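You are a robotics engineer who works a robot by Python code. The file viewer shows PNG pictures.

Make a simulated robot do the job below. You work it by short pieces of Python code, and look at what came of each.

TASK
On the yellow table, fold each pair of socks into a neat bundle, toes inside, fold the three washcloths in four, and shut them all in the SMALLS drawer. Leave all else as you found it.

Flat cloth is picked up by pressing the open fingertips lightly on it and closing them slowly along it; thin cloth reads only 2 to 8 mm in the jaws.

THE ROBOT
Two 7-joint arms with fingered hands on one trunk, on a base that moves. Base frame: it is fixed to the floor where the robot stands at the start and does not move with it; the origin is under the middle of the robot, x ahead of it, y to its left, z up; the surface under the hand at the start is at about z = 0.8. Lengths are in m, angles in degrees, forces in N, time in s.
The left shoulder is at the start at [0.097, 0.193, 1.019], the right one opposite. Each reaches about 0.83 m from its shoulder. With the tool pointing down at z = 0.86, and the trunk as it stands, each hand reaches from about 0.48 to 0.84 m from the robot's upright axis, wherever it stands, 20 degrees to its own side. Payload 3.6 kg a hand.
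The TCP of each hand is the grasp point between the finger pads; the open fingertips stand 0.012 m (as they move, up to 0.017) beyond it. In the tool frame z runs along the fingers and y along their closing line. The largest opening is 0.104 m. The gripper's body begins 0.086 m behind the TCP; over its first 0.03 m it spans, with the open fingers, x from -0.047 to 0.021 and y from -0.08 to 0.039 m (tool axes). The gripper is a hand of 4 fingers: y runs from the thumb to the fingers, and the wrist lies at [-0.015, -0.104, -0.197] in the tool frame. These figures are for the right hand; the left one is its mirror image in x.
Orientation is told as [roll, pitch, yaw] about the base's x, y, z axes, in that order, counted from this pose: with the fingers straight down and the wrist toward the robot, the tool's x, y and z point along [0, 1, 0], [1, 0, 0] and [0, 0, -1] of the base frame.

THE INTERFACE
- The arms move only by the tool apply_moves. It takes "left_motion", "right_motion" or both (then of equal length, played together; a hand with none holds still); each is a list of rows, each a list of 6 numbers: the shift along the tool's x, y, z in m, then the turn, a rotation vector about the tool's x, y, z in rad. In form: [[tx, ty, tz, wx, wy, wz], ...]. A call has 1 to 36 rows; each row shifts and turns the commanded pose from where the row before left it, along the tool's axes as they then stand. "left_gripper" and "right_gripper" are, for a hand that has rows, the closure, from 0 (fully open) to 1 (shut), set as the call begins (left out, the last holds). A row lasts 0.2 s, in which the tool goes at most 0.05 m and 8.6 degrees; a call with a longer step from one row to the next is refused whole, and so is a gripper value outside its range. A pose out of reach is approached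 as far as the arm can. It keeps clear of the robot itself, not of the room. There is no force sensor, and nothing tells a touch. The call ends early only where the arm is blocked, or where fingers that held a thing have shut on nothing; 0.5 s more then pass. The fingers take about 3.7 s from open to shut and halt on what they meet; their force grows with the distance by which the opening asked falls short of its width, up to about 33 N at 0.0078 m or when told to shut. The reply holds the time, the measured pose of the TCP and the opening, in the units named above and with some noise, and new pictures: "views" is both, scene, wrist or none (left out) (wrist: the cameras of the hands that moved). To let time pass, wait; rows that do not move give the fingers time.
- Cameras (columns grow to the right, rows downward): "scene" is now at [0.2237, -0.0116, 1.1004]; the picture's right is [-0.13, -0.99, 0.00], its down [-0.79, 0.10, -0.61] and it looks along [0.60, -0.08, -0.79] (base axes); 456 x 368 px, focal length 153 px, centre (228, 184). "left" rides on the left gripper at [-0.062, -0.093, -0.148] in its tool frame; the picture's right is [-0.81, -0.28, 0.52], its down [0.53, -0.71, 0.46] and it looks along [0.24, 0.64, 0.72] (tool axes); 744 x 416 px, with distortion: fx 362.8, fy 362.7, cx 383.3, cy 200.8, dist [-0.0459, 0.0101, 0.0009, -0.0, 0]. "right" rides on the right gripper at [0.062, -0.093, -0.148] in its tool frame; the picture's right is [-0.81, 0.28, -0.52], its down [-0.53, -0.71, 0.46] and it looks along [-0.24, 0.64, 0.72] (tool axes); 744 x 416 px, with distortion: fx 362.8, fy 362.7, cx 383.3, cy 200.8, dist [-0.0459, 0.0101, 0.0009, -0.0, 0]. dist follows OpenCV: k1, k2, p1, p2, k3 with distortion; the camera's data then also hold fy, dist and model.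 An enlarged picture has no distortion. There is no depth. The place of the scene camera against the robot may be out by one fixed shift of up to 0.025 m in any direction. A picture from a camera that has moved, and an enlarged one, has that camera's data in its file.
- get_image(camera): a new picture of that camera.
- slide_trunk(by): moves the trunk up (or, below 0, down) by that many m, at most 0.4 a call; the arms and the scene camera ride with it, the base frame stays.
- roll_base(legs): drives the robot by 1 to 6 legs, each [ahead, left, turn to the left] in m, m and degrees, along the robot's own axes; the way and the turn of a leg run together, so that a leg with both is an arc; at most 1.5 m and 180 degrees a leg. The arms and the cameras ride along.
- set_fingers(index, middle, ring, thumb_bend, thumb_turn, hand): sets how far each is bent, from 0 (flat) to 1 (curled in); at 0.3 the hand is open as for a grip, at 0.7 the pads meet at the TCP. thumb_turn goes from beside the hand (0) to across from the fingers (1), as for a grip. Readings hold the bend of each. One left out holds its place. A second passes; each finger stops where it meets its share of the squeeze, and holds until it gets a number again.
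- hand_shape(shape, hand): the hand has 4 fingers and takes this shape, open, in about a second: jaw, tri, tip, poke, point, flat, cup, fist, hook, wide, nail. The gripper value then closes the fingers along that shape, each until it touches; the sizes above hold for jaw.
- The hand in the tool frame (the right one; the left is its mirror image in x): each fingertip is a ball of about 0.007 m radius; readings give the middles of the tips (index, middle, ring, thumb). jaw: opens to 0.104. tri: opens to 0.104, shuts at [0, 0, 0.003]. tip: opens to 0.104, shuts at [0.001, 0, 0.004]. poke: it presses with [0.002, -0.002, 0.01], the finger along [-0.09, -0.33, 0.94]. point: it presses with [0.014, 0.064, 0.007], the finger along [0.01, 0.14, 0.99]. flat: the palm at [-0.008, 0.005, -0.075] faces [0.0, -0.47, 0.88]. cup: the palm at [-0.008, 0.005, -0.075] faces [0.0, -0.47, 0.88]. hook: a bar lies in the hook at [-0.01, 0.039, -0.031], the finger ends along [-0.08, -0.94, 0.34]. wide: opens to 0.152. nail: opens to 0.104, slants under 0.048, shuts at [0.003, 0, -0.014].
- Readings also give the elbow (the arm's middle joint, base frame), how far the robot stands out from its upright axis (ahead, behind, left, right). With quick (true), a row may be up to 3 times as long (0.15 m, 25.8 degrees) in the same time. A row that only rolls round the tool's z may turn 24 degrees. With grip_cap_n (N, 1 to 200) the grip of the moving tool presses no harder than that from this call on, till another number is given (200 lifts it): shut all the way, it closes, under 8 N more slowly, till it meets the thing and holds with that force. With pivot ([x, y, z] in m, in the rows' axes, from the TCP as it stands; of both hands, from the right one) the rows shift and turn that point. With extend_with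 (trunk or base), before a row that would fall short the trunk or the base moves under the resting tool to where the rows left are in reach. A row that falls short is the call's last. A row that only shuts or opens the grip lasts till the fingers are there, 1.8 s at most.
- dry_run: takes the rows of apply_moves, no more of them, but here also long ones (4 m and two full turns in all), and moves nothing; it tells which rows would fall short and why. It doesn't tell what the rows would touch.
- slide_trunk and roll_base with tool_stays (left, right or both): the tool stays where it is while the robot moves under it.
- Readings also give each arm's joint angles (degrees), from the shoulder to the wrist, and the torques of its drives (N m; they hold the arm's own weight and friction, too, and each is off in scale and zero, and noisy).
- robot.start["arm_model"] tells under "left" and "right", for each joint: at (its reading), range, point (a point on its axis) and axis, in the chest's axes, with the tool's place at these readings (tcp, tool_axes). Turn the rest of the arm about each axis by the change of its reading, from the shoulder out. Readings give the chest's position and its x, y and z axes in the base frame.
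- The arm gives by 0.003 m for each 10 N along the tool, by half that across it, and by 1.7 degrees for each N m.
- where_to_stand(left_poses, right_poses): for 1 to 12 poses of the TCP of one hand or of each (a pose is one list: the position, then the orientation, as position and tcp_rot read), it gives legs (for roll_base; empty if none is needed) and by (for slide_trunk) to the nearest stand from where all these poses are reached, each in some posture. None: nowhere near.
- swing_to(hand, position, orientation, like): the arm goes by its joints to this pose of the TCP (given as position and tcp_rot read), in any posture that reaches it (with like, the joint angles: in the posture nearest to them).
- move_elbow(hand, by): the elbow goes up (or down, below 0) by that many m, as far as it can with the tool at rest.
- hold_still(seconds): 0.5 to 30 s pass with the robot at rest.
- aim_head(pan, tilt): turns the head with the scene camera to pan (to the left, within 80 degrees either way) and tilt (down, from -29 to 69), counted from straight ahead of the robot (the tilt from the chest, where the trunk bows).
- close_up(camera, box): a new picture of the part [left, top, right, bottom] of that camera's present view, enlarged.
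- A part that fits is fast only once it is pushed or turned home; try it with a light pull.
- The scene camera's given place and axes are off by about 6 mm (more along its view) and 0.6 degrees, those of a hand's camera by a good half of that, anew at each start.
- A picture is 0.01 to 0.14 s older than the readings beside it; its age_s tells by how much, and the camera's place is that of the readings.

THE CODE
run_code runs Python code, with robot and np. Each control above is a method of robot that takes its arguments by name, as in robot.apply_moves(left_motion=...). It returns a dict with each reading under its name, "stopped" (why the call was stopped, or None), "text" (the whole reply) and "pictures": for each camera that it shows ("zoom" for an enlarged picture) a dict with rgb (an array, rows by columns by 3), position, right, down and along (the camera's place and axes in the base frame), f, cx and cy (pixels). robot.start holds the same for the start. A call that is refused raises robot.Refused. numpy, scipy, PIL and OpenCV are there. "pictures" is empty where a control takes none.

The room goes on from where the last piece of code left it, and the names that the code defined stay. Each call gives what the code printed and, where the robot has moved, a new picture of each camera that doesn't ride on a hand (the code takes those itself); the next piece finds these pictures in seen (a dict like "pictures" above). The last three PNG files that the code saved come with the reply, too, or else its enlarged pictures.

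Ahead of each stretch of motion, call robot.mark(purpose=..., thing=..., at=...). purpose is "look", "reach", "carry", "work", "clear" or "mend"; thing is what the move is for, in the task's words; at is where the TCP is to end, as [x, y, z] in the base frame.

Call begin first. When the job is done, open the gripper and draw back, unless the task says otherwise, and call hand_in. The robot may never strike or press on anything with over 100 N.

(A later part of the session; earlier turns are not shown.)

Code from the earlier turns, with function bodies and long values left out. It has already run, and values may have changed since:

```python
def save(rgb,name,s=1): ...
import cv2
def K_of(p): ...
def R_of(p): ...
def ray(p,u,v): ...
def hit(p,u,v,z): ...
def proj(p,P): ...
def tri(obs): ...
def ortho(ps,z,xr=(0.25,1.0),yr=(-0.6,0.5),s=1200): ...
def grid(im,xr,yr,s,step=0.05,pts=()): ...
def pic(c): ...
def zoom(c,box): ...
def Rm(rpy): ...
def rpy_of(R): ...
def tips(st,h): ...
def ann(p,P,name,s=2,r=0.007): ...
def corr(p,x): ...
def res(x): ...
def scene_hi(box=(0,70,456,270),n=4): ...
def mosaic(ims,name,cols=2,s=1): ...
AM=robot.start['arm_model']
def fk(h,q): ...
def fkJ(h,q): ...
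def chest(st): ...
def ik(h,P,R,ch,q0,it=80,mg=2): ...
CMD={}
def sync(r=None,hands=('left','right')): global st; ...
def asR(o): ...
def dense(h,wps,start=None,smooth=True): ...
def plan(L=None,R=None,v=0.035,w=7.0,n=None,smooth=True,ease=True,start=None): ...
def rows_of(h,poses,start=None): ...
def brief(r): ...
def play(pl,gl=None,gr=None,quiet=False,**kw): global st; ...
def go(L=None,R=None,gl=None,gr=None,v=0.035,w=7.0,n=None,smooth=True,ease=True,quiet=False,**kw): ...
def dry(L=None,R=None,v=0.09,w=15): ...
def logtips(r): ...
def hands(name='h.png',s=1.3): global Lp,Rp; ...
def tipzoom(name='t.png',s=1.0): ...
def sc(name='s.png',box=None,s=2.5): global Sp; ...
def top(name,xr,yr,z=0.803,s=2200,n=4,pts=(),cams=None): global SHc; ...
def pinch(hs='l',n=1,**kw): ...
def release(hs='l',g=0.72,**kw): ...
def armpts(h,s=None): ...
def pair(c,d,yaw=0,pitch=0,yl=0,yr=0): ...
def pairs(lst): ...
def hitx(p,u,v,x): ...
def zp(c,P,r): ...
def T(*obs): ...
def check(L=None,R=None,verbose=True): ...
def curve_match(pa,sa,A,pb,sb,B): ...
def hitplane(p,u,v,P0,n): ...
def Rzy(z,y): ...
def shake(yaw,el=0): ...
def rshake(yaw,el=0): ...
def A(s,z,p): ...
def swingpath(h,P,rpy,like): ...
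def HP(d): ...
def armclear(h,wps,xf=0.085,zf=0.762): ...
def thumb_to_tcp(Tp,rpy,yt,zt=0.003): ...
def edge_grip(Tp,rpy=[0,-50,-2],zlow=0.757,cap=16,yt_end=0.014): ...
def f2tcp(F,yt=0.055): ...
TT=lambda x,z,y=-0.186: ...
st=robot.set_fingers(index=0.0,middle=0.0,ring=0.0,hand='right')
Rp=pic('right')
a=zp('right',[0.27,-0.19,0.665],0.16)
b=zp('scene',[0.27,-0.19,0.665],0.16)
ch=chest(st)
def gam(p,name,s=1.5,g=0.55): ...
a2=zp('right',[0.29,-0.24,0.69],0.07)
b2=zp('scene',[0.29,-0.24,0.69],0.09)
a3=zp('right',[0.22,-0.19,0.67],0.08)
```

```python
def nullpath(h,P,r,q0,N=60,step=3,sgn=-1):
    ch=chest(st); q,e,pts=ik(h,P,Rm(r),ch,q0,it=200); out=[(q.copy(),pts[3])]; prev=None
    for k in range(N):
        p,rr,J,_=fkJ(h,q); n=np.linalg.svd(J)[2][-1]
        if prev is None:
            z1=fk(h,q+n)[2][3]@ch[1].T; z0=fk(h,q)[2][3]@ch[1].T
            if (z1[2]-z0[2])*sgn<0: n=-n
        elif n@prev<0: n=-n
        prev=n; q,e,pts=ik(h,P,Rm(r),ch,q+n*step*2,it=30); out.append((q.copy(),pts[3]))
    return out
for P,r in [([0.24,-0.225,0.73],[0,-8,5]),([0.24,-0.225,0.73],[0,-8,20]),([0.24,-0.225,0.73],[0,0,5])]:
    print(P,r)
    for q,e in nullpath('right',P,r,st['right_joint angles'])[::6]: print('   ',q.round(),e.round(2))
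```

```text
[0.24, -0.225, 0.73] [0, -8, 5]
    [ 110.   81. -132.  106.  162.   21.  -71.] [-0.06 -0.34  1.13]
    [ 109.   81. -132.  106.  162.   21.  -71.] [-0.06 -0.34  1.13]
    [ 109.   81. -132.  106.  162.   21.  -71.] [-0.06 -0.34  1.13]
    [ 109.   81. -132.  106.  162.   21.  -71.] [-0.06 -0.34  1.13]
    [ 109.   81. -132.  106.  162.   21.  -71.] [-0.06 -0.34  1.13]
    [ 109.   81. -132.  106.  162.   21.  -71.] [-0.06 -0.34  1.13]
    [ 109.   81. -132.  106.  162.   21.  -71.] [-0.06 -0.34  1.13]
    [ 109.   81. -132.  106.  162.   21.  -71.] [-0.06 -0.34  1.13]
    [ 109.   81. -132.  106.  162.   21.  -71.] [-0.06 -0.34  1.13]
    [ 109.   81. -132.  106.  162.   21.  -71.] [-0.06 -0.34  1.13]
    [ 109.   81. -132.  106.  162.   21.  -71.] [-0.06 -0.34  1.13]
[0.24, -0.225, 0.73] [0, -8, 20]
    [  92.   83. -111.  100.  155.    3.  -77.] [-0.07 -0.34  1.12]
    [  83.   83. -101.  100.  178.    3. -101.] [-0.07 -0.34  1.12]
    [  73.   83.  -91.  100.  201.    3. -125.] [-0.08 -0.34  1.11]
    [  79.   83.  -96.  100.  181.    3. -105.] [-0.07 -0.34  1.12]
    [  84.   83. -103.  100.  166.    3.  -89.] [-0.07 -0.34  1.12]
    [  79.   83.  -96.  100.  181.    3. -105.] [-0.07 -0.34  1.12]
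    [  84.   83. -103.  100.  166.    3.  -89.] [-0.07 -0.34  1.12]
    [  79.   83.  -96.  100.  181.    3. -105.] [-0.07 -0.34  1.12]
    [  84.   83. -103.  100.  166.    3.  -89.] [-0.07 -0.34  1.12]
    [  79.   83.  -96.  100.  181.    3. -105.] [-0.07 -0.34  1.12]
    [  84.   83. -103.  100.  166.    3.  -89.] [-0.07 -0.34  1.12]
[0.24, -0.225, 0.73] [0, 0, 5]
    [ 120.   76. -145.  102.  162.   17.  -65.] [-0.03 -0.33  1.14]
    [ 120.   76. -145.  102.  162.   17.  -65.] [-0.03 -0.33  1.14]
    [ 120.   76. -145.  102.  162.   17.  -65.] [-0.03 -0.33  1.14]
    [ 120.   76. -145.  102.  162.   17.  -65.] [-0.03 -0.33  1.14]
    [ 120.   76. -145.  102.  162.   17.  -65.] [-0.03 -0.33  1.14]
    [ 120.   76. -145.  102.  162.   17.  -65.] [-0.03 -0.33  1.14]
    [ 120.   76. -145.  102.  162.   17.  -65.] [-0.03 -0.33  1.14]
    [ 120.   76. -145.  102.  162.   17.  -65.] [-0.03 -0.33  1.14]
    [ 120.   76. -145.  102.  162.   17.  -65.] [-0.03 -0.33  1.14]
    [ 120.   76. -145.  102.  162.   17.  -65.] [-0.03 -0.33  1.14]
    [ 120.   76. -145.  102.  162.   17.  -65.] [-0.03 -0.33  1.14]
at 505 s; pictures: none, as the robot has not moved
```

```python
def ikfree(h,P,R,ch,q,it=30):
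    c,C=ch; Pd=C.T@(np.array(P)-c); Rd=C.T@R; q=np.array(q,float)
    for k in range(it):
        p,r,J,pts=fkJ(h,q); e=np.r_[Pd-p,0.25*cv2.Rodrigues(Rd@r.T)[0].ravel()]
        if np.linalg.norm(e)<1e-5: break
        J=J.copy(); J[3:]*=0.25; dq=np.degrees(J.T@np.linalg.solve(J@J.T+1e-5*np.eye(6),e)); q+=dq*min(1,10/np.abs(dq).max())
    return q,pts@C.T+c
def nullpath(h,P,r,q0,N=90,step=4):
    ch=chest(st); R=Rm(r); q,pts=ikfree(h,P,R,ch,q0,200); out=[(q.copy(),pts[3])]; prev=None
    for k in range(N):
        n=np.linalg.svd(fkJ(h,q)[2])[2][-1]
        if prev is None:
            if n[0]>0: n=-n
        elif n@prev<0: n=-n
        prev=n; q,pts=ikfree(h,P,R,ch,q+n*step); out.append((q.copy(),pts[3]))
    return out
for P,r in [([0.24,-0.225,0.73],[0,-8,5]),([0.24,-0.225,0.73],[0,-8,20]),([0.24,-0.225,0.73],[0,-20,5]),([0.24,-0.225,0.70],[0,-12,5])]:
    print(P,r)
    for q,e in nullpath('right',P,r,st['right_joint angles'])[::8]: print('   ',q.round(),e.round(2))
```

```text
[0.24, -0.225, 0.73] [0, -8, 5]
    [  97.   82. -118.  106.  167.   21.  -77.] [-0.06 -0.34  1.12]
    [ 77.  83. -96. 106. 173.  20. -86.] [-0.07 -0.34  1.12]
    [ 57.  83. -74. 106. 178.  20. -94.] [-0.08 -0.34  1.11]
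    [  37.   81.  -51.  106.  185.   20. -104.] [-0.09 -0.34  1.1 ]
    [  20.   78.  -31.  106.  195.   21. -118.] [-0.11 -0.33  1.08]
    [   9.   71.  -14.  106.  208.   24. -138.] [-0.13 -0.33  1.05]
    [   5.   59.   -1.  106.  220.   31. -160.] [-0.16 -0.3   1.  ]
    [   7.   43.   10.  106.  225.   43. -182.] [-0.18 -0.25  0.94]
    [  14.   26.   22.  106.  224.   57. -200.] [-0.17 -0.18  0.89]
    [  23.    9.   35.  106.  218.   70. -217.] [-0.13 -0.1   0.86]
    [  35.   -4.   50.  106.  209.   80. -234.] [-0.07 -0.03  0.85]
    [  50.  -13.   66.  106.  198.   88. -251.] [-0.    0.01  0.88]
[0.24, -0.225, 0.73] [0, -8, 20]
    [  92.   83. -111.  100.  152.    3.  -73.] [-0.07 -0.34  1.12]
    [  83.   83. -102.  100.  172.    3.  -95.] [-0.07 -0.34  1.12]
    [  76.   83.  -93.  100.  193.    3. -116.] [-0.07 -0.34  1.12]
    [  67.   83.  -83.  100.  213.    3. -137.] [-0.08 -0.34  1.11]
    [  54.   83.  -69.  100.  230.    4. -156.] [-0.08 -0.34  1.11]
    [  38.   81.  -51.  100.  244.    7. -172.] [-0.09 -0.34  1.1 ]
    [  21.   78.  -30.  100.  252.   12. -184.] [-0.11 -0.33  1.08]
    [   9.   67.   -8.  100.  254.   23. -196.] [-0.14 -0.32  1.03]
    [   9.   50.    8.  100.  249.   41. -207.] [-0.16 -0.27  0.97]
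    [  15.   32.   21.  100.  241.   58. -218.] [-0.16 -0.21  0.9 ]
    [  24.   16.   34.  100.  230.   74. -230.] [-0.12 -0.14  0.87]
    [  36.    3.   48.  100.  218.   88. -243.] [-0.07 -0.07  0.86]
[0.24, -0.225, 0.73] [0, -20, 5]
    [  89.   82. -118.  105.  127.   31.  -41.] [-0.07 -0.34  1.12]
    [ 68.  83. -94. 105. 128.  28. -45.] [-0.08 -0.34  1.11]
    [ 46.  82. -71. 105. 130.  26. -49.] [-0.09 -0.34  1.1 ]
    [ 26.  80. -47. 105. 132.  23. -55.] [-0.11 -0.34  1.09]
    [  9.  76. -26. 105. 140.  19. -68.] [-0.13 -0.33  1.07]
    [  1.  69. -13. 105. 155.  15. -90.] [-0.15 -0.32  1.05]
    [  -1.   64.   -6.  105.  174.   13. -113.] [-0.17 -0.31  1.03]
    [  -2.   59.   -1.  105.  194.   14. -138.] [-0.18 -0.3   1.01]
    [  -1.   52.    4.  105.  213.   16. -162.] [-0.19 -0.28  0.98]
    [   1.   42.   11.  105.  228.   24. -186.] [-0.2  -0.25  0.95]
    [   6.   27.   21.  105.  235.   37. -207.] [-0.2  -0.19  0.9 ]
    [  15.   11.   34.  105.  233.   53. -223.] [-0.17 -0.11  0.86]
[0.24, -0.225, 0.7] [0, -12, 5]
    [  89.   78. -117.  101.  141.   24.  -52.] [-0.05 -0.33  1.11]
    [ 69.  79. -94. 101. 146.  22. -61.] [-0.07 -0.33  1.09]
    [ 50.  79. -71. 101. 152.  20. -71.] [-0.08 -0.33  1.08]
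    [ 32.  76. -50. 101. 161.  18. -84.] [-0.1  -0.33  1.07]
    [  19.   73.  -33.  101.  174.   17. -102.] [-0.12 -0.33  1.05]
    [  11.   67.  -20.  101.  191.   17. -125.] [-0.13 -0.32  1.03]
    [   7.   60.  -10.  101.  208.   20. -148.] [-0.15 -0.3   1.  ]
    [   6.   50.    1.  101.  221.   26. -172.] [-0.17 -0.27  0.97]
    [   8.   35.   13.  101.  228.   37. -194.] [-0.19 -0.22  0.92]
    [  14.   18.   26.  101.  227.   51. -212.] [-0.17 -0.14  0.87]
    [  24.    3.   40.  101.  221.   65. -229.] [-0.12 -0.07  0.85]
    [  37.   -8.   56.  101.  212.   76. -245.] [-0.06 -0.01  0.86]
at 505 s; pictures: none, as the robot has not moved
```

```python
W=[([0.245,-0.222,0.735],[0,-13,20]),([0.245,-0.228,0.678],[0,-10,20]),([0.222,-0.20,0.735],[0,-12,10]),([0.208,-0.205,0.68],[0,-12,0])]
dry(R=W); armclear('right',W)
print(np.round(tips(st,'right'),3))
```

```text
4 rows: every row is in reach
right fingertips at the last pose, as now bent (base frame): [[0.24, -0.199, 0.683], [0.241, -0.216, 0.683], [0.241, -0.232, 0.687], [0.176, -0.205, 0.671]]
clear over drawer front: forearm 0.039 camera 0.018 hand -0.009 q [  81.   76. -115.  106.  143.   36.  -53.] elbow [-0.05 -0.33  1.09]
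[[ 0.27  -0.197  0.78 ]
 [ 0.269 -0.215  0.78 ]
 [ 0.269 -0.231  0.784]
 [ 0.207 -0.201  0.764]]
at 505 s; pictures: scene
```

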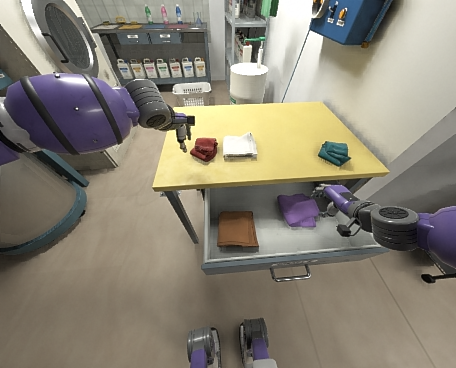

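```python
R0=pic('right'); a0=zp('right',[0.26,-0.2,0.675],0.13)
robot.mark(purpose='mend',thing='purple washcloth',at=[0.247,-0.225,0.725])
go(R=[([0.247,-0.225,0.725],[0,-13,20])],v=0.025,gr=0.5)
a1=zp('right',[0.25,-0.21,0.675],0.12)
save(a0['rgb'],'a.png',1.5); save(a1['rgb'],'b.png',1.5); b=zp('scene',[0.27,-0.19,0.665],0.16); save(b['rgb'],'c.png',2.5)
```

```text
t 506.2
  l p [0.46, 0.24, 0.9103] rot [0.0, -5.1, -7.8] w 0.0428 err [ 0.  -0.1  0.1] q [115  31 -96  86  51 -56  61]
  r p [0.247, -0.2249, 0.7253] rot [0.1, -12.7, 19.7] w 0.0518 err [0.  0.1 0.3] q [  82   82 -103   97   95    8  -18]
at 506 s; pictures: scene, a.png, b.png, c.png
```

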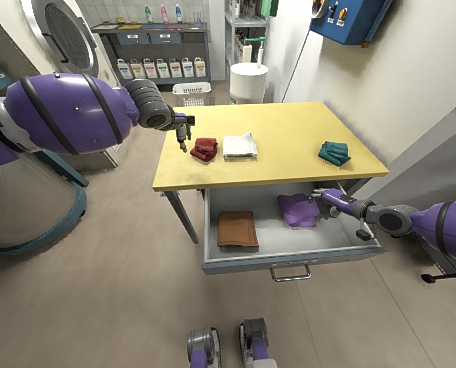

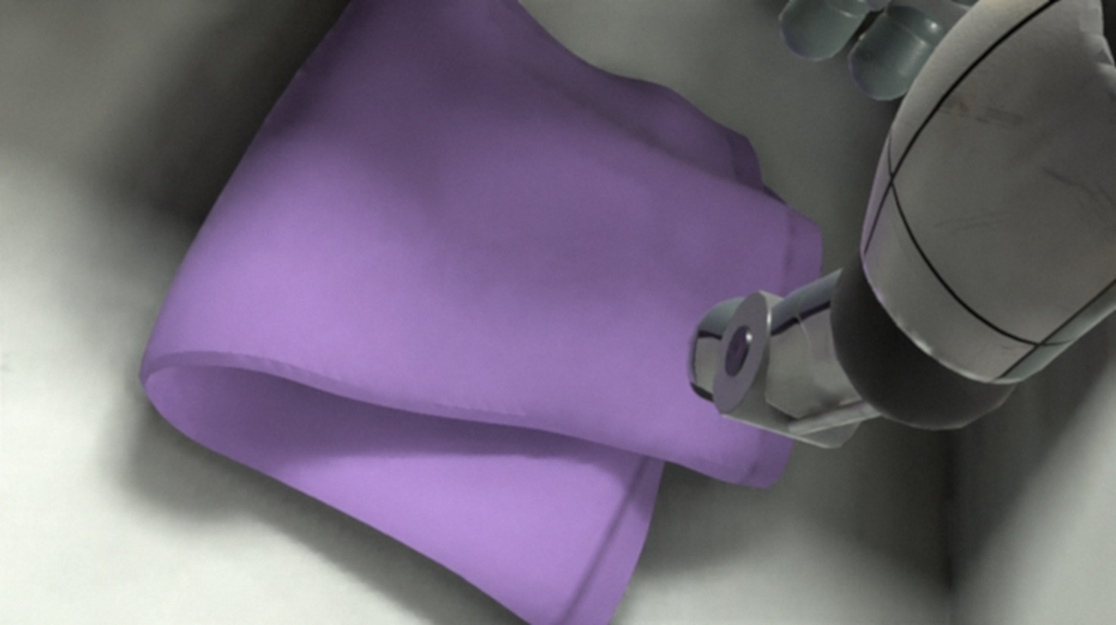

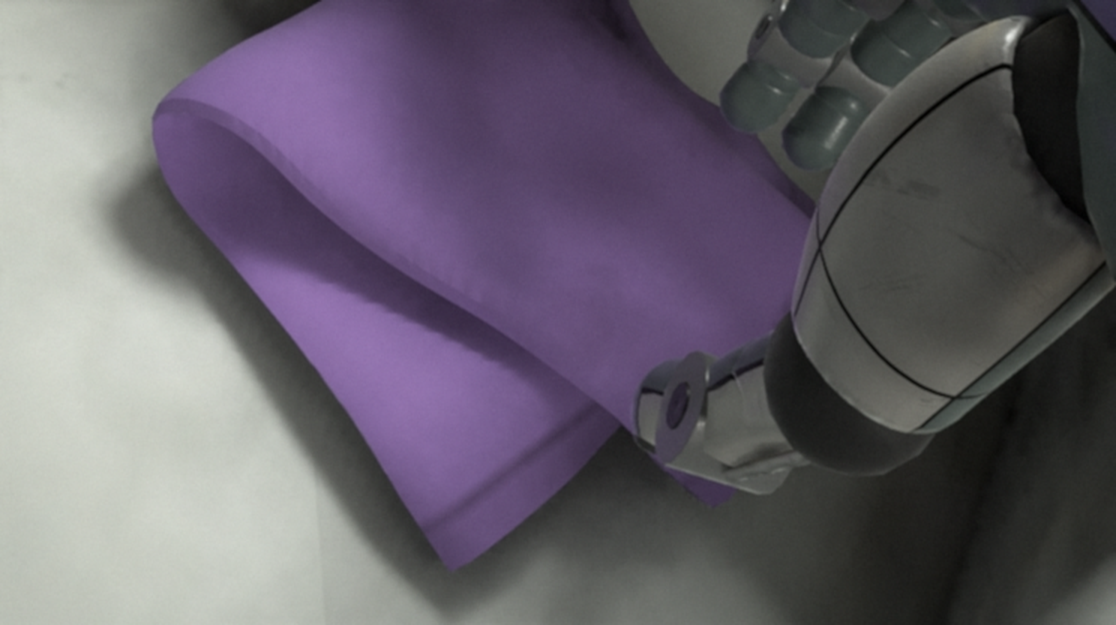

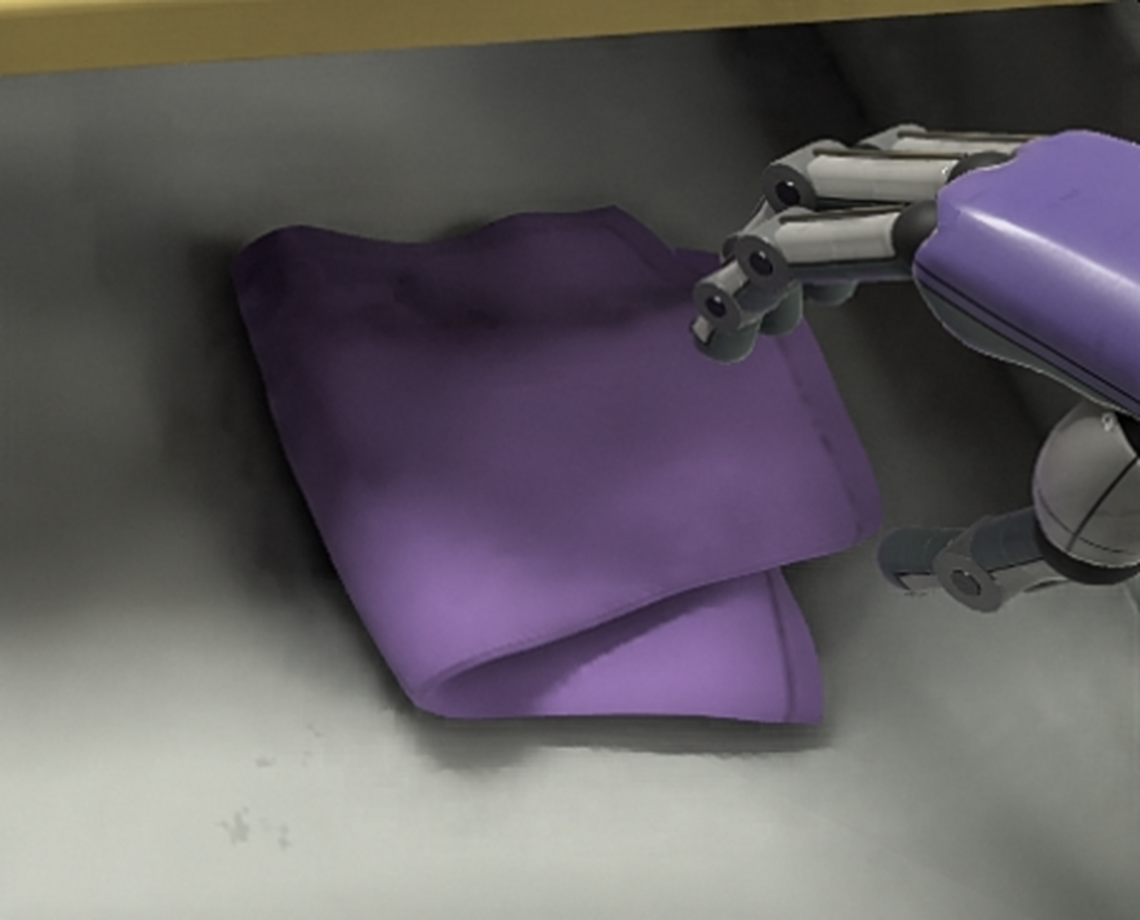

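```python
print('upper corner',T((a0,1.5,768,487),(a1,1.5,715,505)),T((a1,1.5,715,505),(b,2.5,876,532)))
print('lower corner',T((a1,1.5,452,570),(b,2.5,820,722)))
print('spine',T((a0,1.5,141,378),(a1,1.5,153,125)))
print('near edge upper')
curve_match(a0,1.5,[(220,365),(300,380),(400,408),(500,424),(600,440),(665,461)],a1,1.5,[(165,108),(200,115),(250,150),(300,195),(380,258),(460,308),(540,358),(620,420),(715,505)])
print('near edge lower')
curve_match(a0,1.5,[(180,432),(260,473),(350,517),(450,567),(525,620)],a1,1.5,[(160,170),(200,230),(260,300),(330,385),(390,480),(452,570)])
print('lower hem')
curve_match(a0,1.5,[(648,455),(620,515),(590,575),(565,620)],a1,1.5,[(620,390),(595,405),(550,440),(480,490),(425,528)])
# floor spots
print('spot',T((a1,1.5,60,82),(b,2.5,240,825)))
print(tips(st,'right').round(3))
```

```text
upper corner (array([ 0.247, -0.265,  0.668]), array([0.5, 0.5])) (array([ 0.237, -0.259,  0.677]), array([3.1, 3.1]))
lower corner (array([ 0.194, -0.227,  0.665]), array([4.4, 4.4]))
spine (array([ 0.218, -0.124,  0.664]), array([0.5, 0.5]))
near edge upper
   (array([ 0.223, -0.136,  0.672]), array([0., 0.]))
   (array([ 0.23 , -0.151,  0.664]), array([0., 0.]))
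   (array([ 0.232, -0.173,  0.666]), array([0., 0.]))
   (array([ 0.236, -0.194,  0.668]), array([0., 0.]))
   (array([ 0.241, -0.218,  0.669]), array([0., 0.]))
   (array([ 0.24 , -0.233,  0.674]), array([0., 0.]))
near edge lower
   (array([ 0.214, -0.136,  0.659]), array([0., 0.]))
   (array([ 0.215, -0.154,  0.653]), array([0., 0.]))
   (array([ 0.212, -0.174,  0.656]), array([0., 0.]))
   (array([ 0.218, -0.203,  0.635]), array([0., 0.]))
   (array([ 0.206, -0.217,  0.654]), array([0., 0.]))
lower hem
   (array([ 0.241, -0.23 ,  0.671]), array([0., 0.]))
   (array([ 0.226, -0.227,  0.67 ]), array([0.1, 0.1]))
   (array([ 0.213, -0.223,  0.669]), array([0.1, 0.1]))
   (array([ 0.204, -0.221,  0.667]), array([0.1, 0.1]))
spot (array([ 0.211, -0.087,  0.627]), array([17.6, 17.6]))
[[ 0.276 -0.207  0.729]
 [ 0.282 -0.225  0.729]
 [ 0.287 -0.239  0.733]
 [ 0.216 -0.236  0.714]]
at 506 s; pictures: none, as the robot has not moved
```

```python
for q,e in nullpath('right',CMD['right'][0],[0,-13,20],st['right_joint angles'])[::6]: print('   ',q.round(),e.round(2))
W=[([0.247,-0.220,0.68],[0,-12,8]),([0.228,-0.222,0.675],[0,-12,8]),([0.225,-0.195,0.745],[0,-13,0]),([0.21,-0.19,0.70],[0,-12,-10]),([0.207,-0.192,0.678],[0,-10,-10])]
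dry(R=W); armclear('right',W)
```

```text
[  82.   82. -103.   97.   92.    8.  -15.] [-0.07 -0.34  1.11]
    [ 66.  82. -85.  97.  90.   6. -16.] [-0.08 -0.34  1.11]
    [ 50.  81. -67.  97.  88.   3. -15.] [-0.08 -0.34  1.1 ]
    [ 38.  80. -53.  97.  79.   1.  -8.] [-0.09 -0.34  1.09]
    [ 35.  80. -50.  97.  62.   0.   9.] [-0.09 -0.34  1.09]
    [ 35.  80. -49.  97.  45.   0.  25.] [-0.1  -0.34  1.09]
    [ 34.  80. -49.  97.  28.   0.  42.] [-0.1  -0.34  1.09]
    [ 34.  80. -49.  97.  11.   0.  59.] [-0.1  -0.34  1.09]
    [ 34.  80. -48.  97.  -6.   0.  76.] [-0.1  -0.34  1.09]
    [ 34.  80. -48.  97. -23.   0.  93.] [-0.1  -0.34  1.09]
    [ 33.  80. -48.  97. -40.   0. 110.] [-0.1  -0.34  1.09]
    [ 33.  79. -47.  97. -57.   0. 127.] [-0.1  -0.34  1.09]
    [ 31.  79. -45.  97. -74.   1. 144.] [-0.1  -0.34  1.08]
    [ 23.  77. -35.  97. -88.   4. 155.] [-0.11 -0.33  1.07]
    [ 12.  71. -17.  97. -93.  11. 154.] [-0.13 -0.32  1.05]
    [  7.  60.  -2.  97. -99.  23. 150.] [-0.15 -0.3   1.  ]
3 rows: every row is in reach
right fingertips at the last pose, as now bent (base frame): [[0.241, -0.192, 0.68], [0.238, -0.209, 0.68], [0.235, -0.224, 0.684], [0.175, -0.186, 0.67]]
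clear over drawer front: forearm 0.039 camera 0.019 hand -0.007 q [  83.   73. -116.  110.  158.   47.  -57.] elbow [-0.04 -0.32  1.08]
at 506 s; pictures: scene
```

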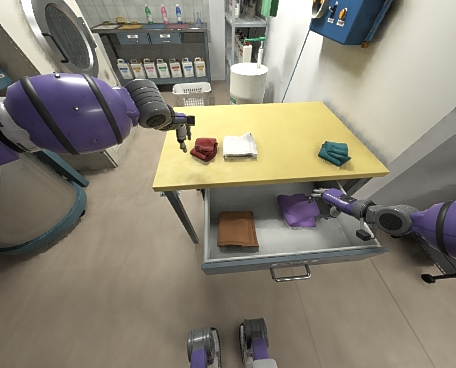

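```python
robot.mark(purpose='mend',thing='purple washcloth',at=[0.247,-0.225,0.725])
st=robot.move_elbow(hand='right',by=-0.14); brief(st); print(st['stopped'],st['right_elbow'],st['chest position'])
W=[([0.247,-0.220,0.68],[0,-12,8]),([0.228,-0.222,0.675],[0,-12,8]),([0.225,-0.195,0.745],[0,-13,0]),([0.21,-0.19,0.70],[0,-12,-10]),([0.207,-0.192,0.678],[0,-10,-10])]
dry(R=W); armclear('right',W)
```

```text
t 507.8
  l p [0.4601, 0.2399, 0.9104] rot [0.0, -5.1, -7.9] w 0.0428 err [ 0.1 -0.2  0.2] q [115  31 -96  86  51 -56  61]
  r p [0.2467, -0.2251, 0.7254] rot [0.0, -12.9, 19.8] w 0.0518 err [-0.3 -0.1  0.4] q [ 35  80 -50  97  98   0 -28]
None [-0.095, -0.336, 1.088] [-0.1424, 0.1597, 1.1713]
3 rows: every row is in reach
right fingertips at the last pose, as now bent (base frame): [[0.241, -0.192, 0.68], [0.238, -0.209, 0.68], [0.235, -0.224, 0.684], [0.175, -0.186, 0.67]]
clear over drawer front: forearm 0.040 camera 0.019 hand -0.007 q [ 57.  75. -85. 110. 160.  44. -68.] elbow [-0.07 -0.33  1.07]
at 508 s; pictures: scene
```

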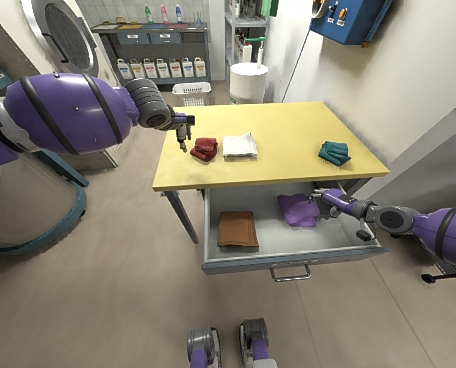

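```python
print([l for l in st['text'].split('\n') if 'elbow' in l or 'short' in l or 'joint' in l])
for P,r,like in [([0.247,-0.221,0.715],[0,-12,8],[7,50,0,100,50,-22,-5]),([0.247,-0.221,0.715],[0,-12,8],[10,62,-12,100,30,-15,30]),([0.247,-0.221,0.72],[0,-12,15],[10,62,-12,100,70,-15,-10])]:
    swingpath('right',P,r,like)
```

```text
['left_joint angles: [115.1, 30.8, -96.4, 86.0, 51.0, -56.2, 61.3]', 'left_joint torques: [16.77, -0.24, 7.42, 1.25, -0.64, 0.47, 0.14]', 'left_elbow: [0.155, 0.489, 1.141]', 'right_joint angles: [35.1, 80.0, -49.9, 97.4, 98.2, 0.3, -27.8]', 'right_joint torques: [7.03, 12.07, 5.61, 0.72, -0.07, 0.83, 0.05]', 'right_elbow: [-0.095, -0.336, 1.088]']
end q [  7.  49.   3. 102.  48. -29.  -1.] 0.0 elbow [-0.17 -0.27  0.96] wrist [ 0.11 -0.26  0.89]
   [ 0.246 -0.225  0.725] elbow [-0.09 -0.34  1.09]
   [ 0.255 -0.189  0.724] elbow [-0.1  -0.33  1.06]
   [ 0.261 -0.167  0.724] elbow [-0.1  -0.32  1.04]
   [ 0.265 -0.159  0.724] elbow [-0.12 -0.31  1.02]
   [ 0.265 -0.165  0.723] elbow [-0.13 -0.3   1.  ]
   [ 0.26  -0.187  0.72 ] elbow [-0.15 -0.29  0.98]
   [ 0.247 -0.221  0.715] elbow [-0.17 -0.27  0.96]
end q [  9.  65. -12. 102.  31. -18.  31.] 0.0005 elbow [-0.14 -0.31  1.02] wrist [ 0.11 -0.26  0.89]
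   [ 0.246 -0.225  0.725] elbow [-0.09 -0.34  1.09]
   [ 0.246 -0.205  0.722] elbow [-0.1  -0.33  1.08]
   [ 0.245 -0.192  0.719] elbow [-0.1  -0.33  1.06]
   [ 0.245 -0.188  0.716] elbow [-0.11 -0.33  1.05]
   [ 0.245 -0.191  0.714] elbow [-0.12 -0.32  1.04]
   [ 0.246 -0.202  0.713] elbow [-0.13 -0.32  1.03]
   [ 0.247 -0.221  0.715] elbow [-0.14 -0.31  1.02]
end q [  8.  63.  -7. 100.  62. -19.  -6.] 0.0003 elbow [-0.15 -0.31  1.01] wrist [ 0.11 -0.27  0.89]
   [ 0.246 -0.225  0.725] elbow [-0.09 -0.34  1.09]
   [ 0.251 -0.206  0.724] elbow [-0.1  -0.33  1.07]
   [ 0.254 -0.194  0.724] elbow [-0.1  -0.33  1.06]
   [ 0.255 -0.19   0.723] elbow [-0.11 -0.32  1.05]
   [ 0.255 -0.193  0.723] elbow [-0.12 -0.32  1.03]
   [ 0.252 -0.203  0.721] elbow [-0.13 -0.31  1.02]
   [ 0.247 -0.221  0.72 ] elbow [-0.15 -0.31  1.01]
at 508 s; pictures: none, as the robot has not moved
```

```python
st=robot.move_elbow(hand='right',by=-0.11); brief(st); print(st['stopped'],st['right_elbow'])
```

```text
t 509.6
  l p [0.46, 0.2399, 0.9103] rot [0.0, -5.1, -7.8] w 0.0428 err [ 0.  -0.2  0.1] q [115  31 -96  86  51 -56  61]
  r p [0.2467, -0.2251, 0.7256] rot [0.0, -12.9, 19.8] w 0.0518 err [-0.3 -0.1  0.6] q [  8  52   5  97  77 -31 -33]
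None [-0.164, -0.281, 0.974]
at 510 s; pictures: scene
```

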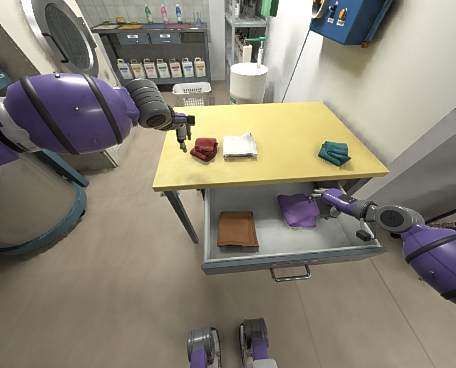

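```python
rg=[0,-11,5]
P=thumb_to_tcp([0.218,-0.220,0.671],rg,0.033)
robot.mark(purpose='mend',thing='purple washcloth',at=list(P))
go(R=[(list(P+[0,0,0.02]),rg),list(P)],v=0.018); logtips(st); print(tips(st,'right').round(4), st['right_joint torques'])
a1=zp('right',[0.24,-0.215,0.665],0.09)
save(a1['rgb'],'b.png',1.5); b=zp('scene',[0.25,-0.21,0.665],0.11); save(b['rgb'],'c.png',2.5)
```

```text
t 510.9
  l p [0.46, 0.24, 0.9103] rot [0.0, -5.1, -7.8] w 0.0428 err [ 0.  -0.1  0.1] q [115  31 -96  86  51 -56  61]
  r p [0.2495, -0.2171, 0.6811] rot [0.0, -11.2, 4.7] w 0.0518 err [-0.2  0.1  0.9] q [ 11  38   6  97  44 -33  -8]
   l w 0.0428 tips y [ 0.0287  0.0292  0.0291 -0.0296] z [0.0041 0.0034 0.0002 0.0027] bend [0.53, 0.54, 0.53, 0.54, 1.0]
   r w 0.0518 tips y [ 0.0331  0.0324  0.0336 -0.0345] z [ 0.0039  0.0038 -0.0003  0.0036] bend [0.5, 0.5, 0.5, 0.5, 1.0]
[[ 0.2821 -0.2077  0.6837]
 [ 0.2829 -0.2263  0.6837]
 [ 0.2845 -0.2415  0.6879]
 [ 0.2165 -0.2197  0.6709]] [4.82, 7.45, 4.43, 4.1, 0.06, 0.83, -0.07]
at 511 s; pictures: scene, b.png, c.png
```

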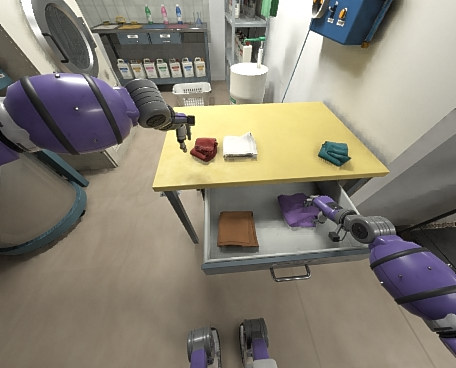

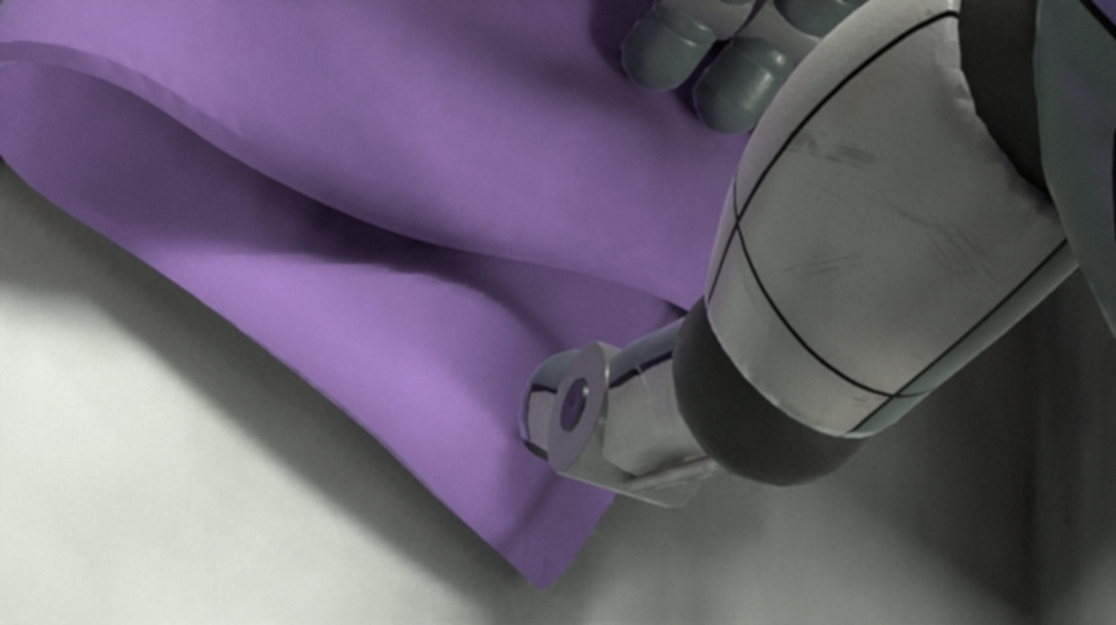

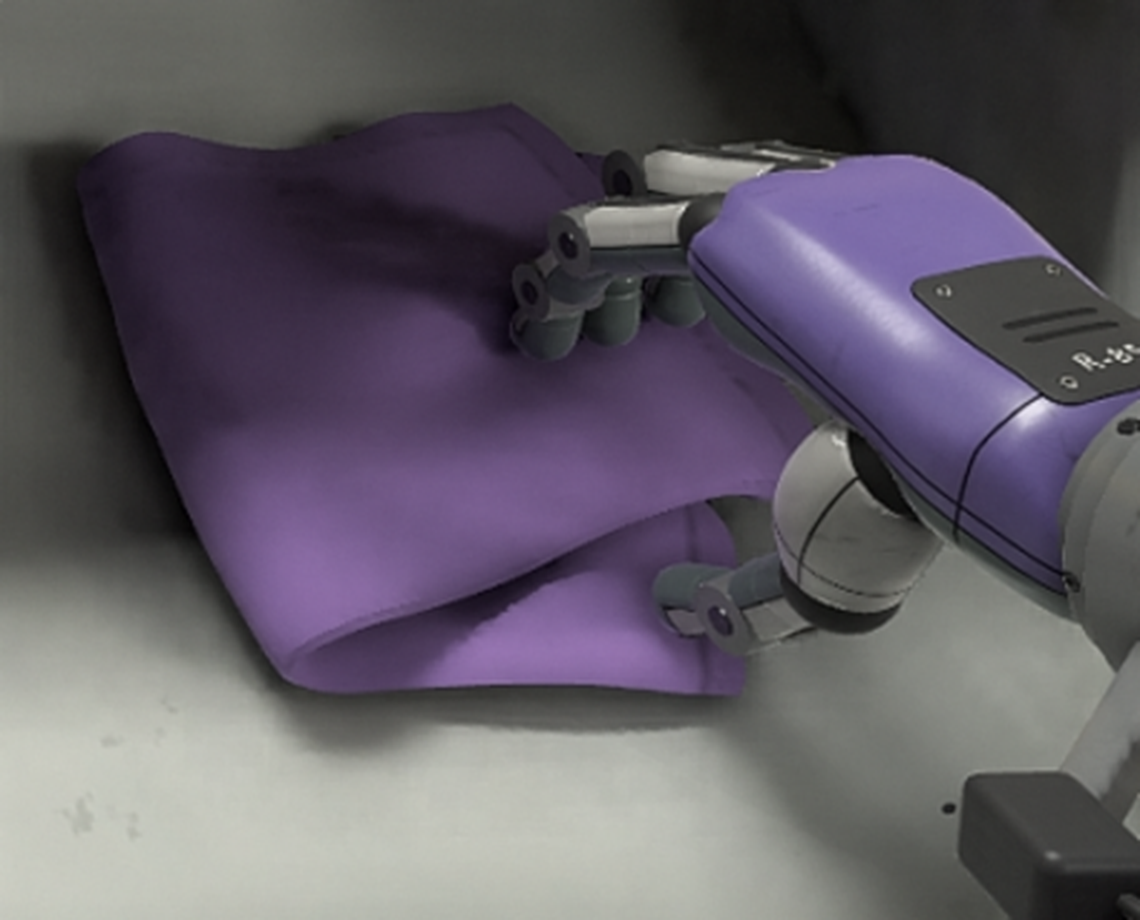

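```python
P=thumb_to_tcp([0.218,-0.220,0.663],rg,0.033)
go(R=[list(P)],v=0.005); logtips(st); print(tips(st,'right').round(4), st['right_joint torques'])
a1=zp('right',[0.24,-0.215,0.665],0.09)
save(a1['rgb'],'b.png',1.5); b=zp('scene',[0.25,-0.21,0.665],0.11); save(b['rgb'],'c.png',2.5)
```

```text
t 511.8
  l p [0.4597, 0.2402, 0.9104] rot [0.0, -5.1, -7.8] w 0.0428 err [-0.3  0.1  0.2] q [115  31 -96  86  51 -56  61]
  r p [0.2499, -0.2173, 0.674] rot [0.0, -11.2, 4.7] w 0.0515 err [ 0.2 -0.1  1.8] q [ 11  38   5  96  45 -32  -8]
   l w 0.0428 tips y [ 0.0287  0.0292  0.0291 -0.0296] z [0.0041 0.0034 0.0002 0.0027] bend [0.53, 0.54, 0.53, 0.54, 1.0]
   r w 0.0515 tips y [ 0.0331  0.0324  0.0336 -0.0345] z [ 0.0039  0.0038 -0.0003  0.0036] bend [0.5, 0.5, 0.5, 0.5, 1.0]
[[ 0.2825 -0.2079  0.6766]
 [ 0.2833 -0.2265  0.6766]
 [ 0.2849 -0.2417  0.6808]
 [ 0.2169 -0.2199  0.6638]] [3.6, 7.26, 3.9, 3.59, -0.08, 0.33, -0.01]
at 512 s; pictures: scene, b.png, c.png
```

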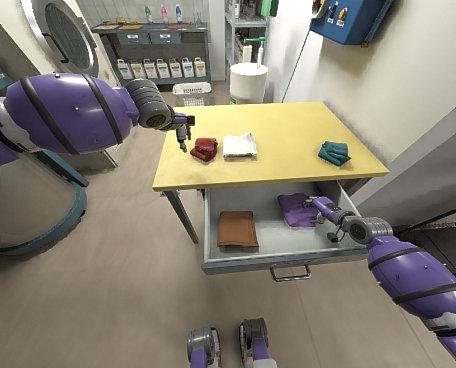

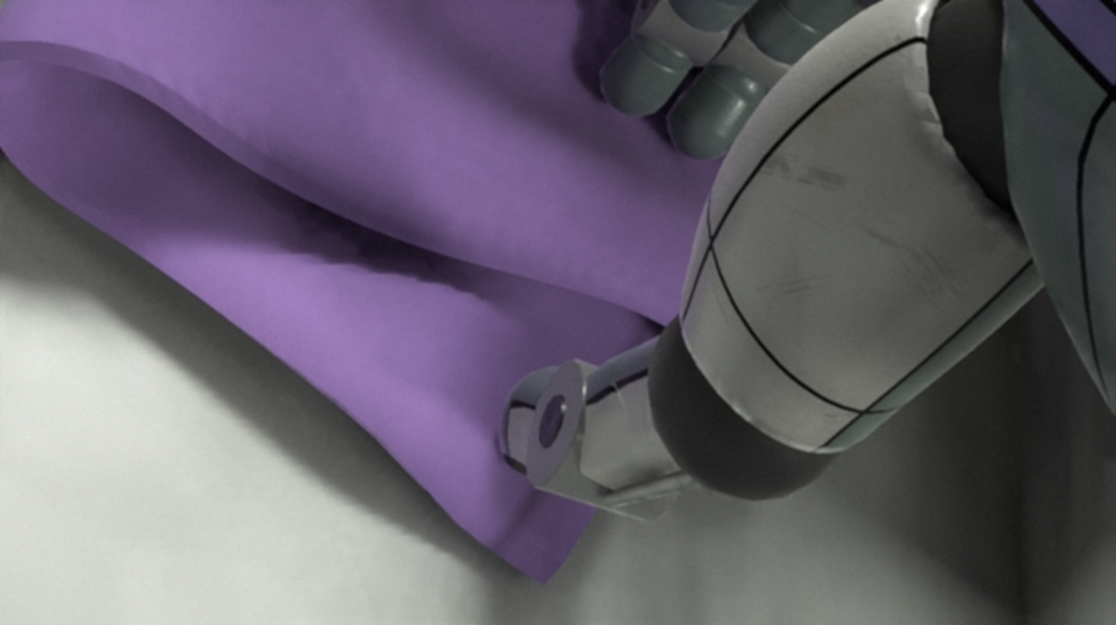

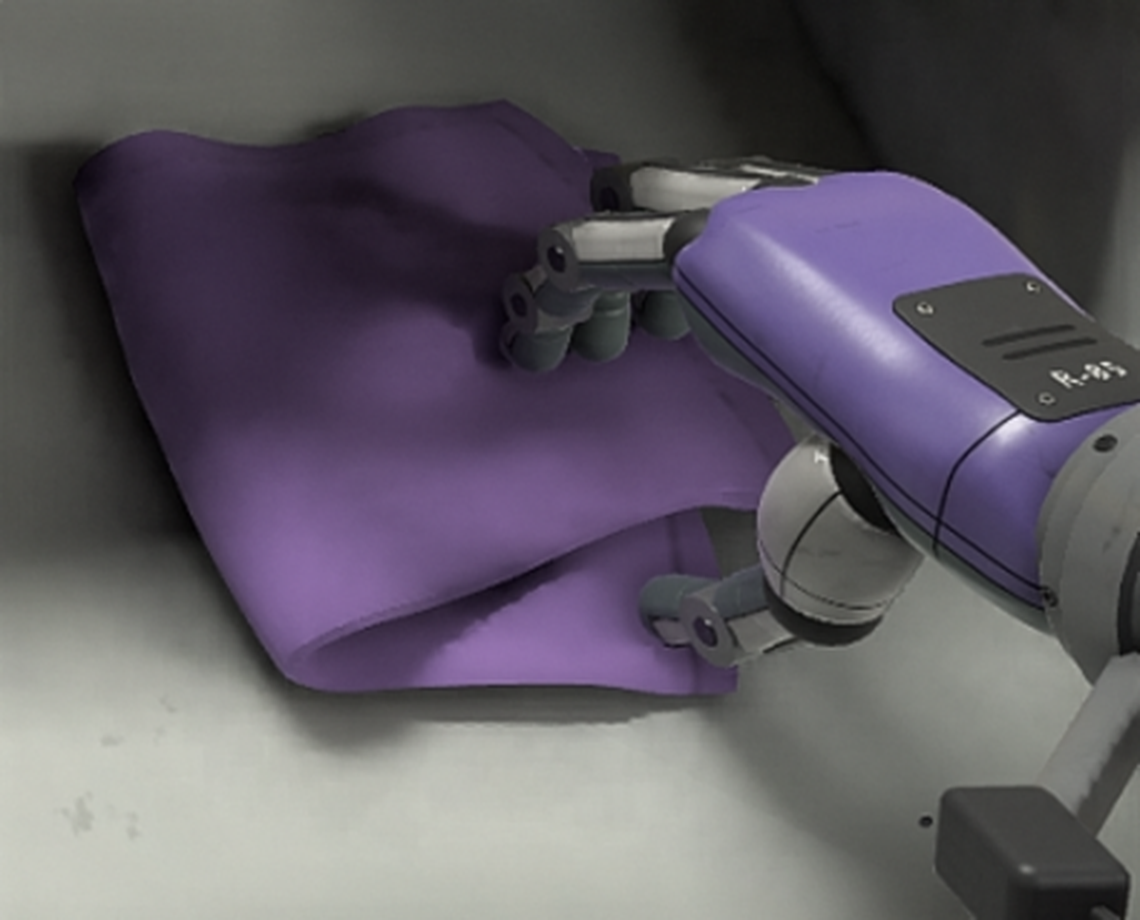

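```python
P=thumb_to_tcp([0.218,-0.220,0.663],rg,0.021)
robot.mark(purpose='mend',thing='purple washcloth',at=list(P))
go(R=[list(P)],n=5,ease=False,gr=0.75,grip_cap_n=14); logtips(st); print(tips(st,'right').round(4), st['right_joint torques'])
a1=zp('right',[0.24,-0.215,0.665],0.09)
save(a1['rgb'],'b.png',1.5); b=zp('scene',[0.25,-0.21,0.665],0.11); save(b['rgb'],'c.png',2.5)
```

```text
t 513.3
  l p [0.46, 0.2401, 0.9103] rot [0.0, -5.1, -7.8] w 0.0428 err [0.  0.  0.1] q [115  31 -96  86  51 -56  61]
  r p [0.2381, -0.2182, 0.672] rot [0.0, -11.3, 4.8] w 0.0229 err [0.1 0.1 2. ] q [  8  38   6  97  45 -31  -9]
   l w 0.0428 tips y [ 0.0287  0.0292  0.0291 -0.0296] z [0.0041 0.0034 0.0002 0.0027] bend [0.53, 0.54, 0.53, 0.54, 1.0]
   r w 0.0229 tips y [ 0.0171  0.0173  0.0138 -0.0114] z [ 0.0026  0.0033 -0.0003  0.0012] bend [0.63, 0.63, 0.65, 0.63, 1.0]
[[ 0.2549 -0.2113  0.6728]
 [ 0.2565 -0.2272  0.6722]
 [ 0.2538 -0.2441  0.675 ]
 [ 0.2271 -0.2183  0.6686]] [2.12, 7.71, 3.82, 3.21, 0.0, 0.08, -0.05]
at 514 s; pictures: scene, b.png, c.png
```

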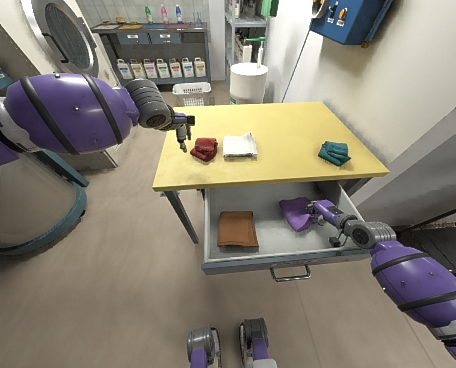

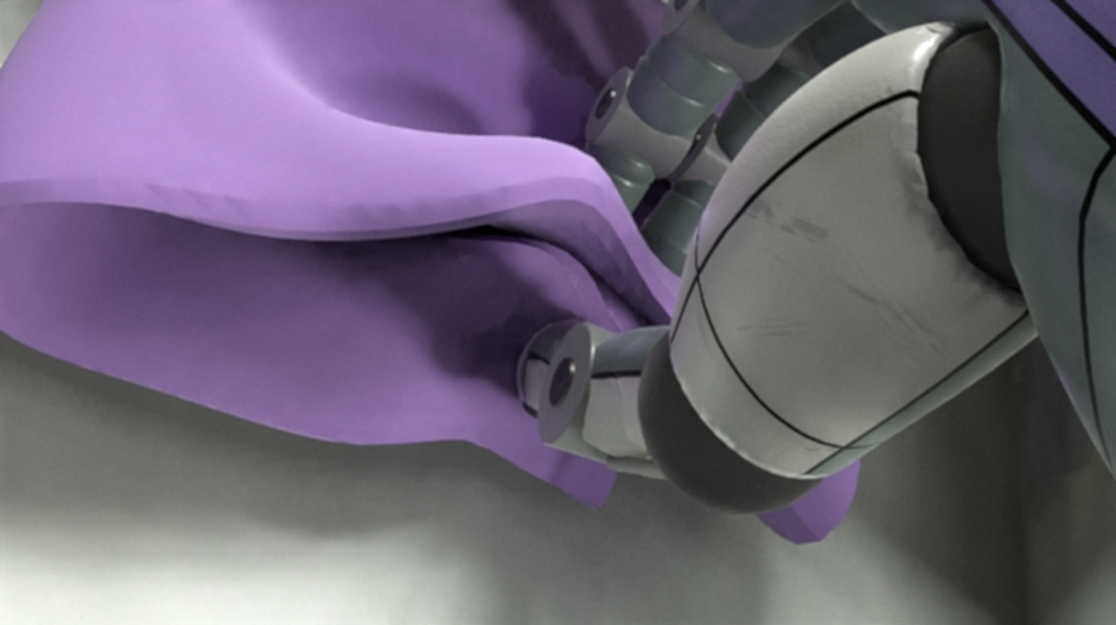

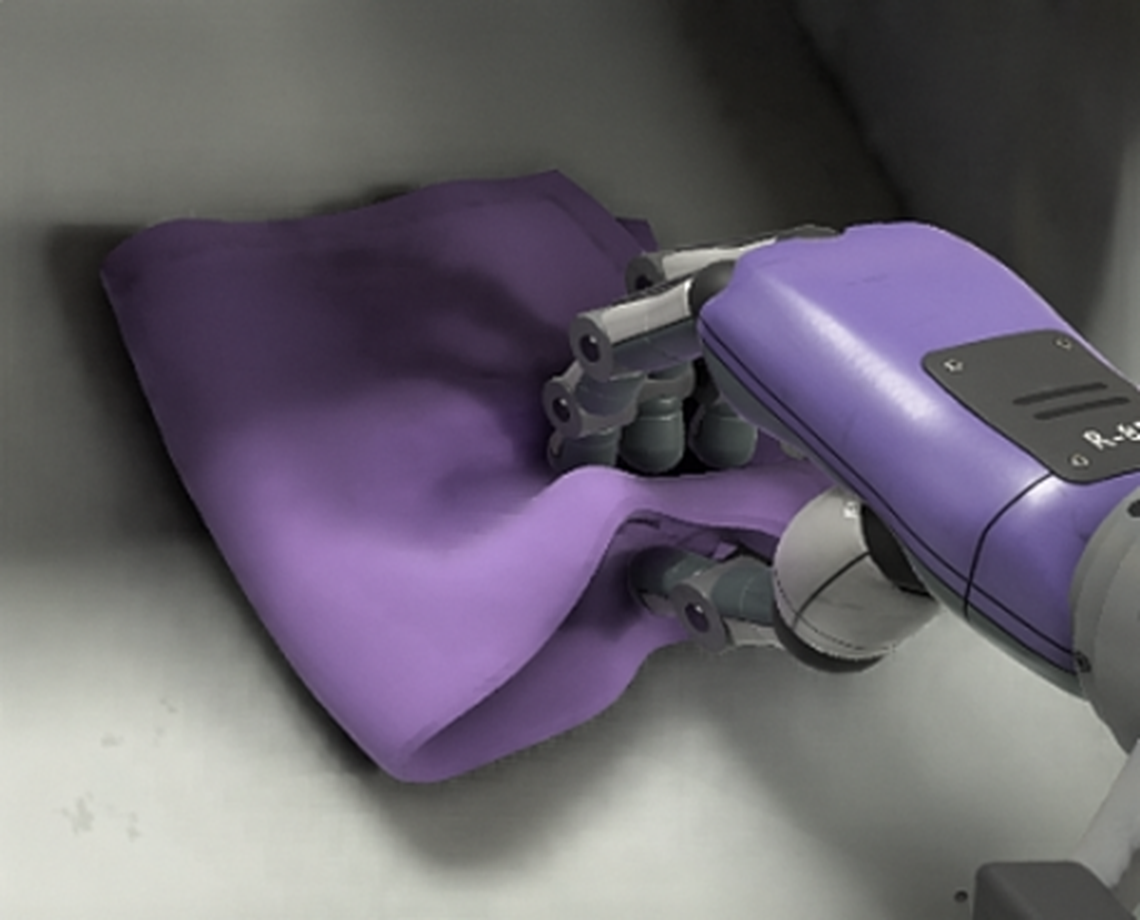

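```python
P=thumb_to_tcp([0.217,-0.220,0.663],rg,0.0345)
robot.mark(purpose='mend',thing='purple washcloth',at=[0.25,-0.245,0.715])
go(R=[list(P)],n=4,ease=False,gr=0.48,quiet=True)
go(R=[list(P+[0,0,0.02]),([0.25,-0.24,0.715],[0,-9,25])],v=0.018); logtips(st)
a1=zp('right',[0.24,-0.215,0.665],0.11)
save(a1['rgb'],'b.png',1.5); b=zp('scene',[0.27,-0.19,0.665],0.16); save(b['rgb'],'c.png',2.5)
```

```text
t 516.9
  l p [0.46, 0.24, 0.9103] rot [0.0, -5.1, -7.8] w 0.0428 err [ 0.  -0.1  0.1] q [115  31 -96  86  51 -56  61]
  r p [0.2493, -0.2401, 0.7152] rot [-0.1, -8.9, 25.0] w 0.0516 err [-0.7 -0.1  0.2] q [ 14  57  -2  91  87 -34 -42]
   l w 0.0428 tips y [ 0.0287  0.0292  0.0291 -0.0296] z [0.0041 0.0034 0.0002 0.0027] bend [0.53, 0.54, 0.53, 0.54, 1.0]
   r w 0.0516 tips y [ 0.0339  0.0342  0.0351 -0.0348] z [0.0042 0.0038 0.     0.0029] bend [0.49, 0.49, 0.49, 0.5, 1.0]
at 517 s; pictures: scene, b.png, c.png
```

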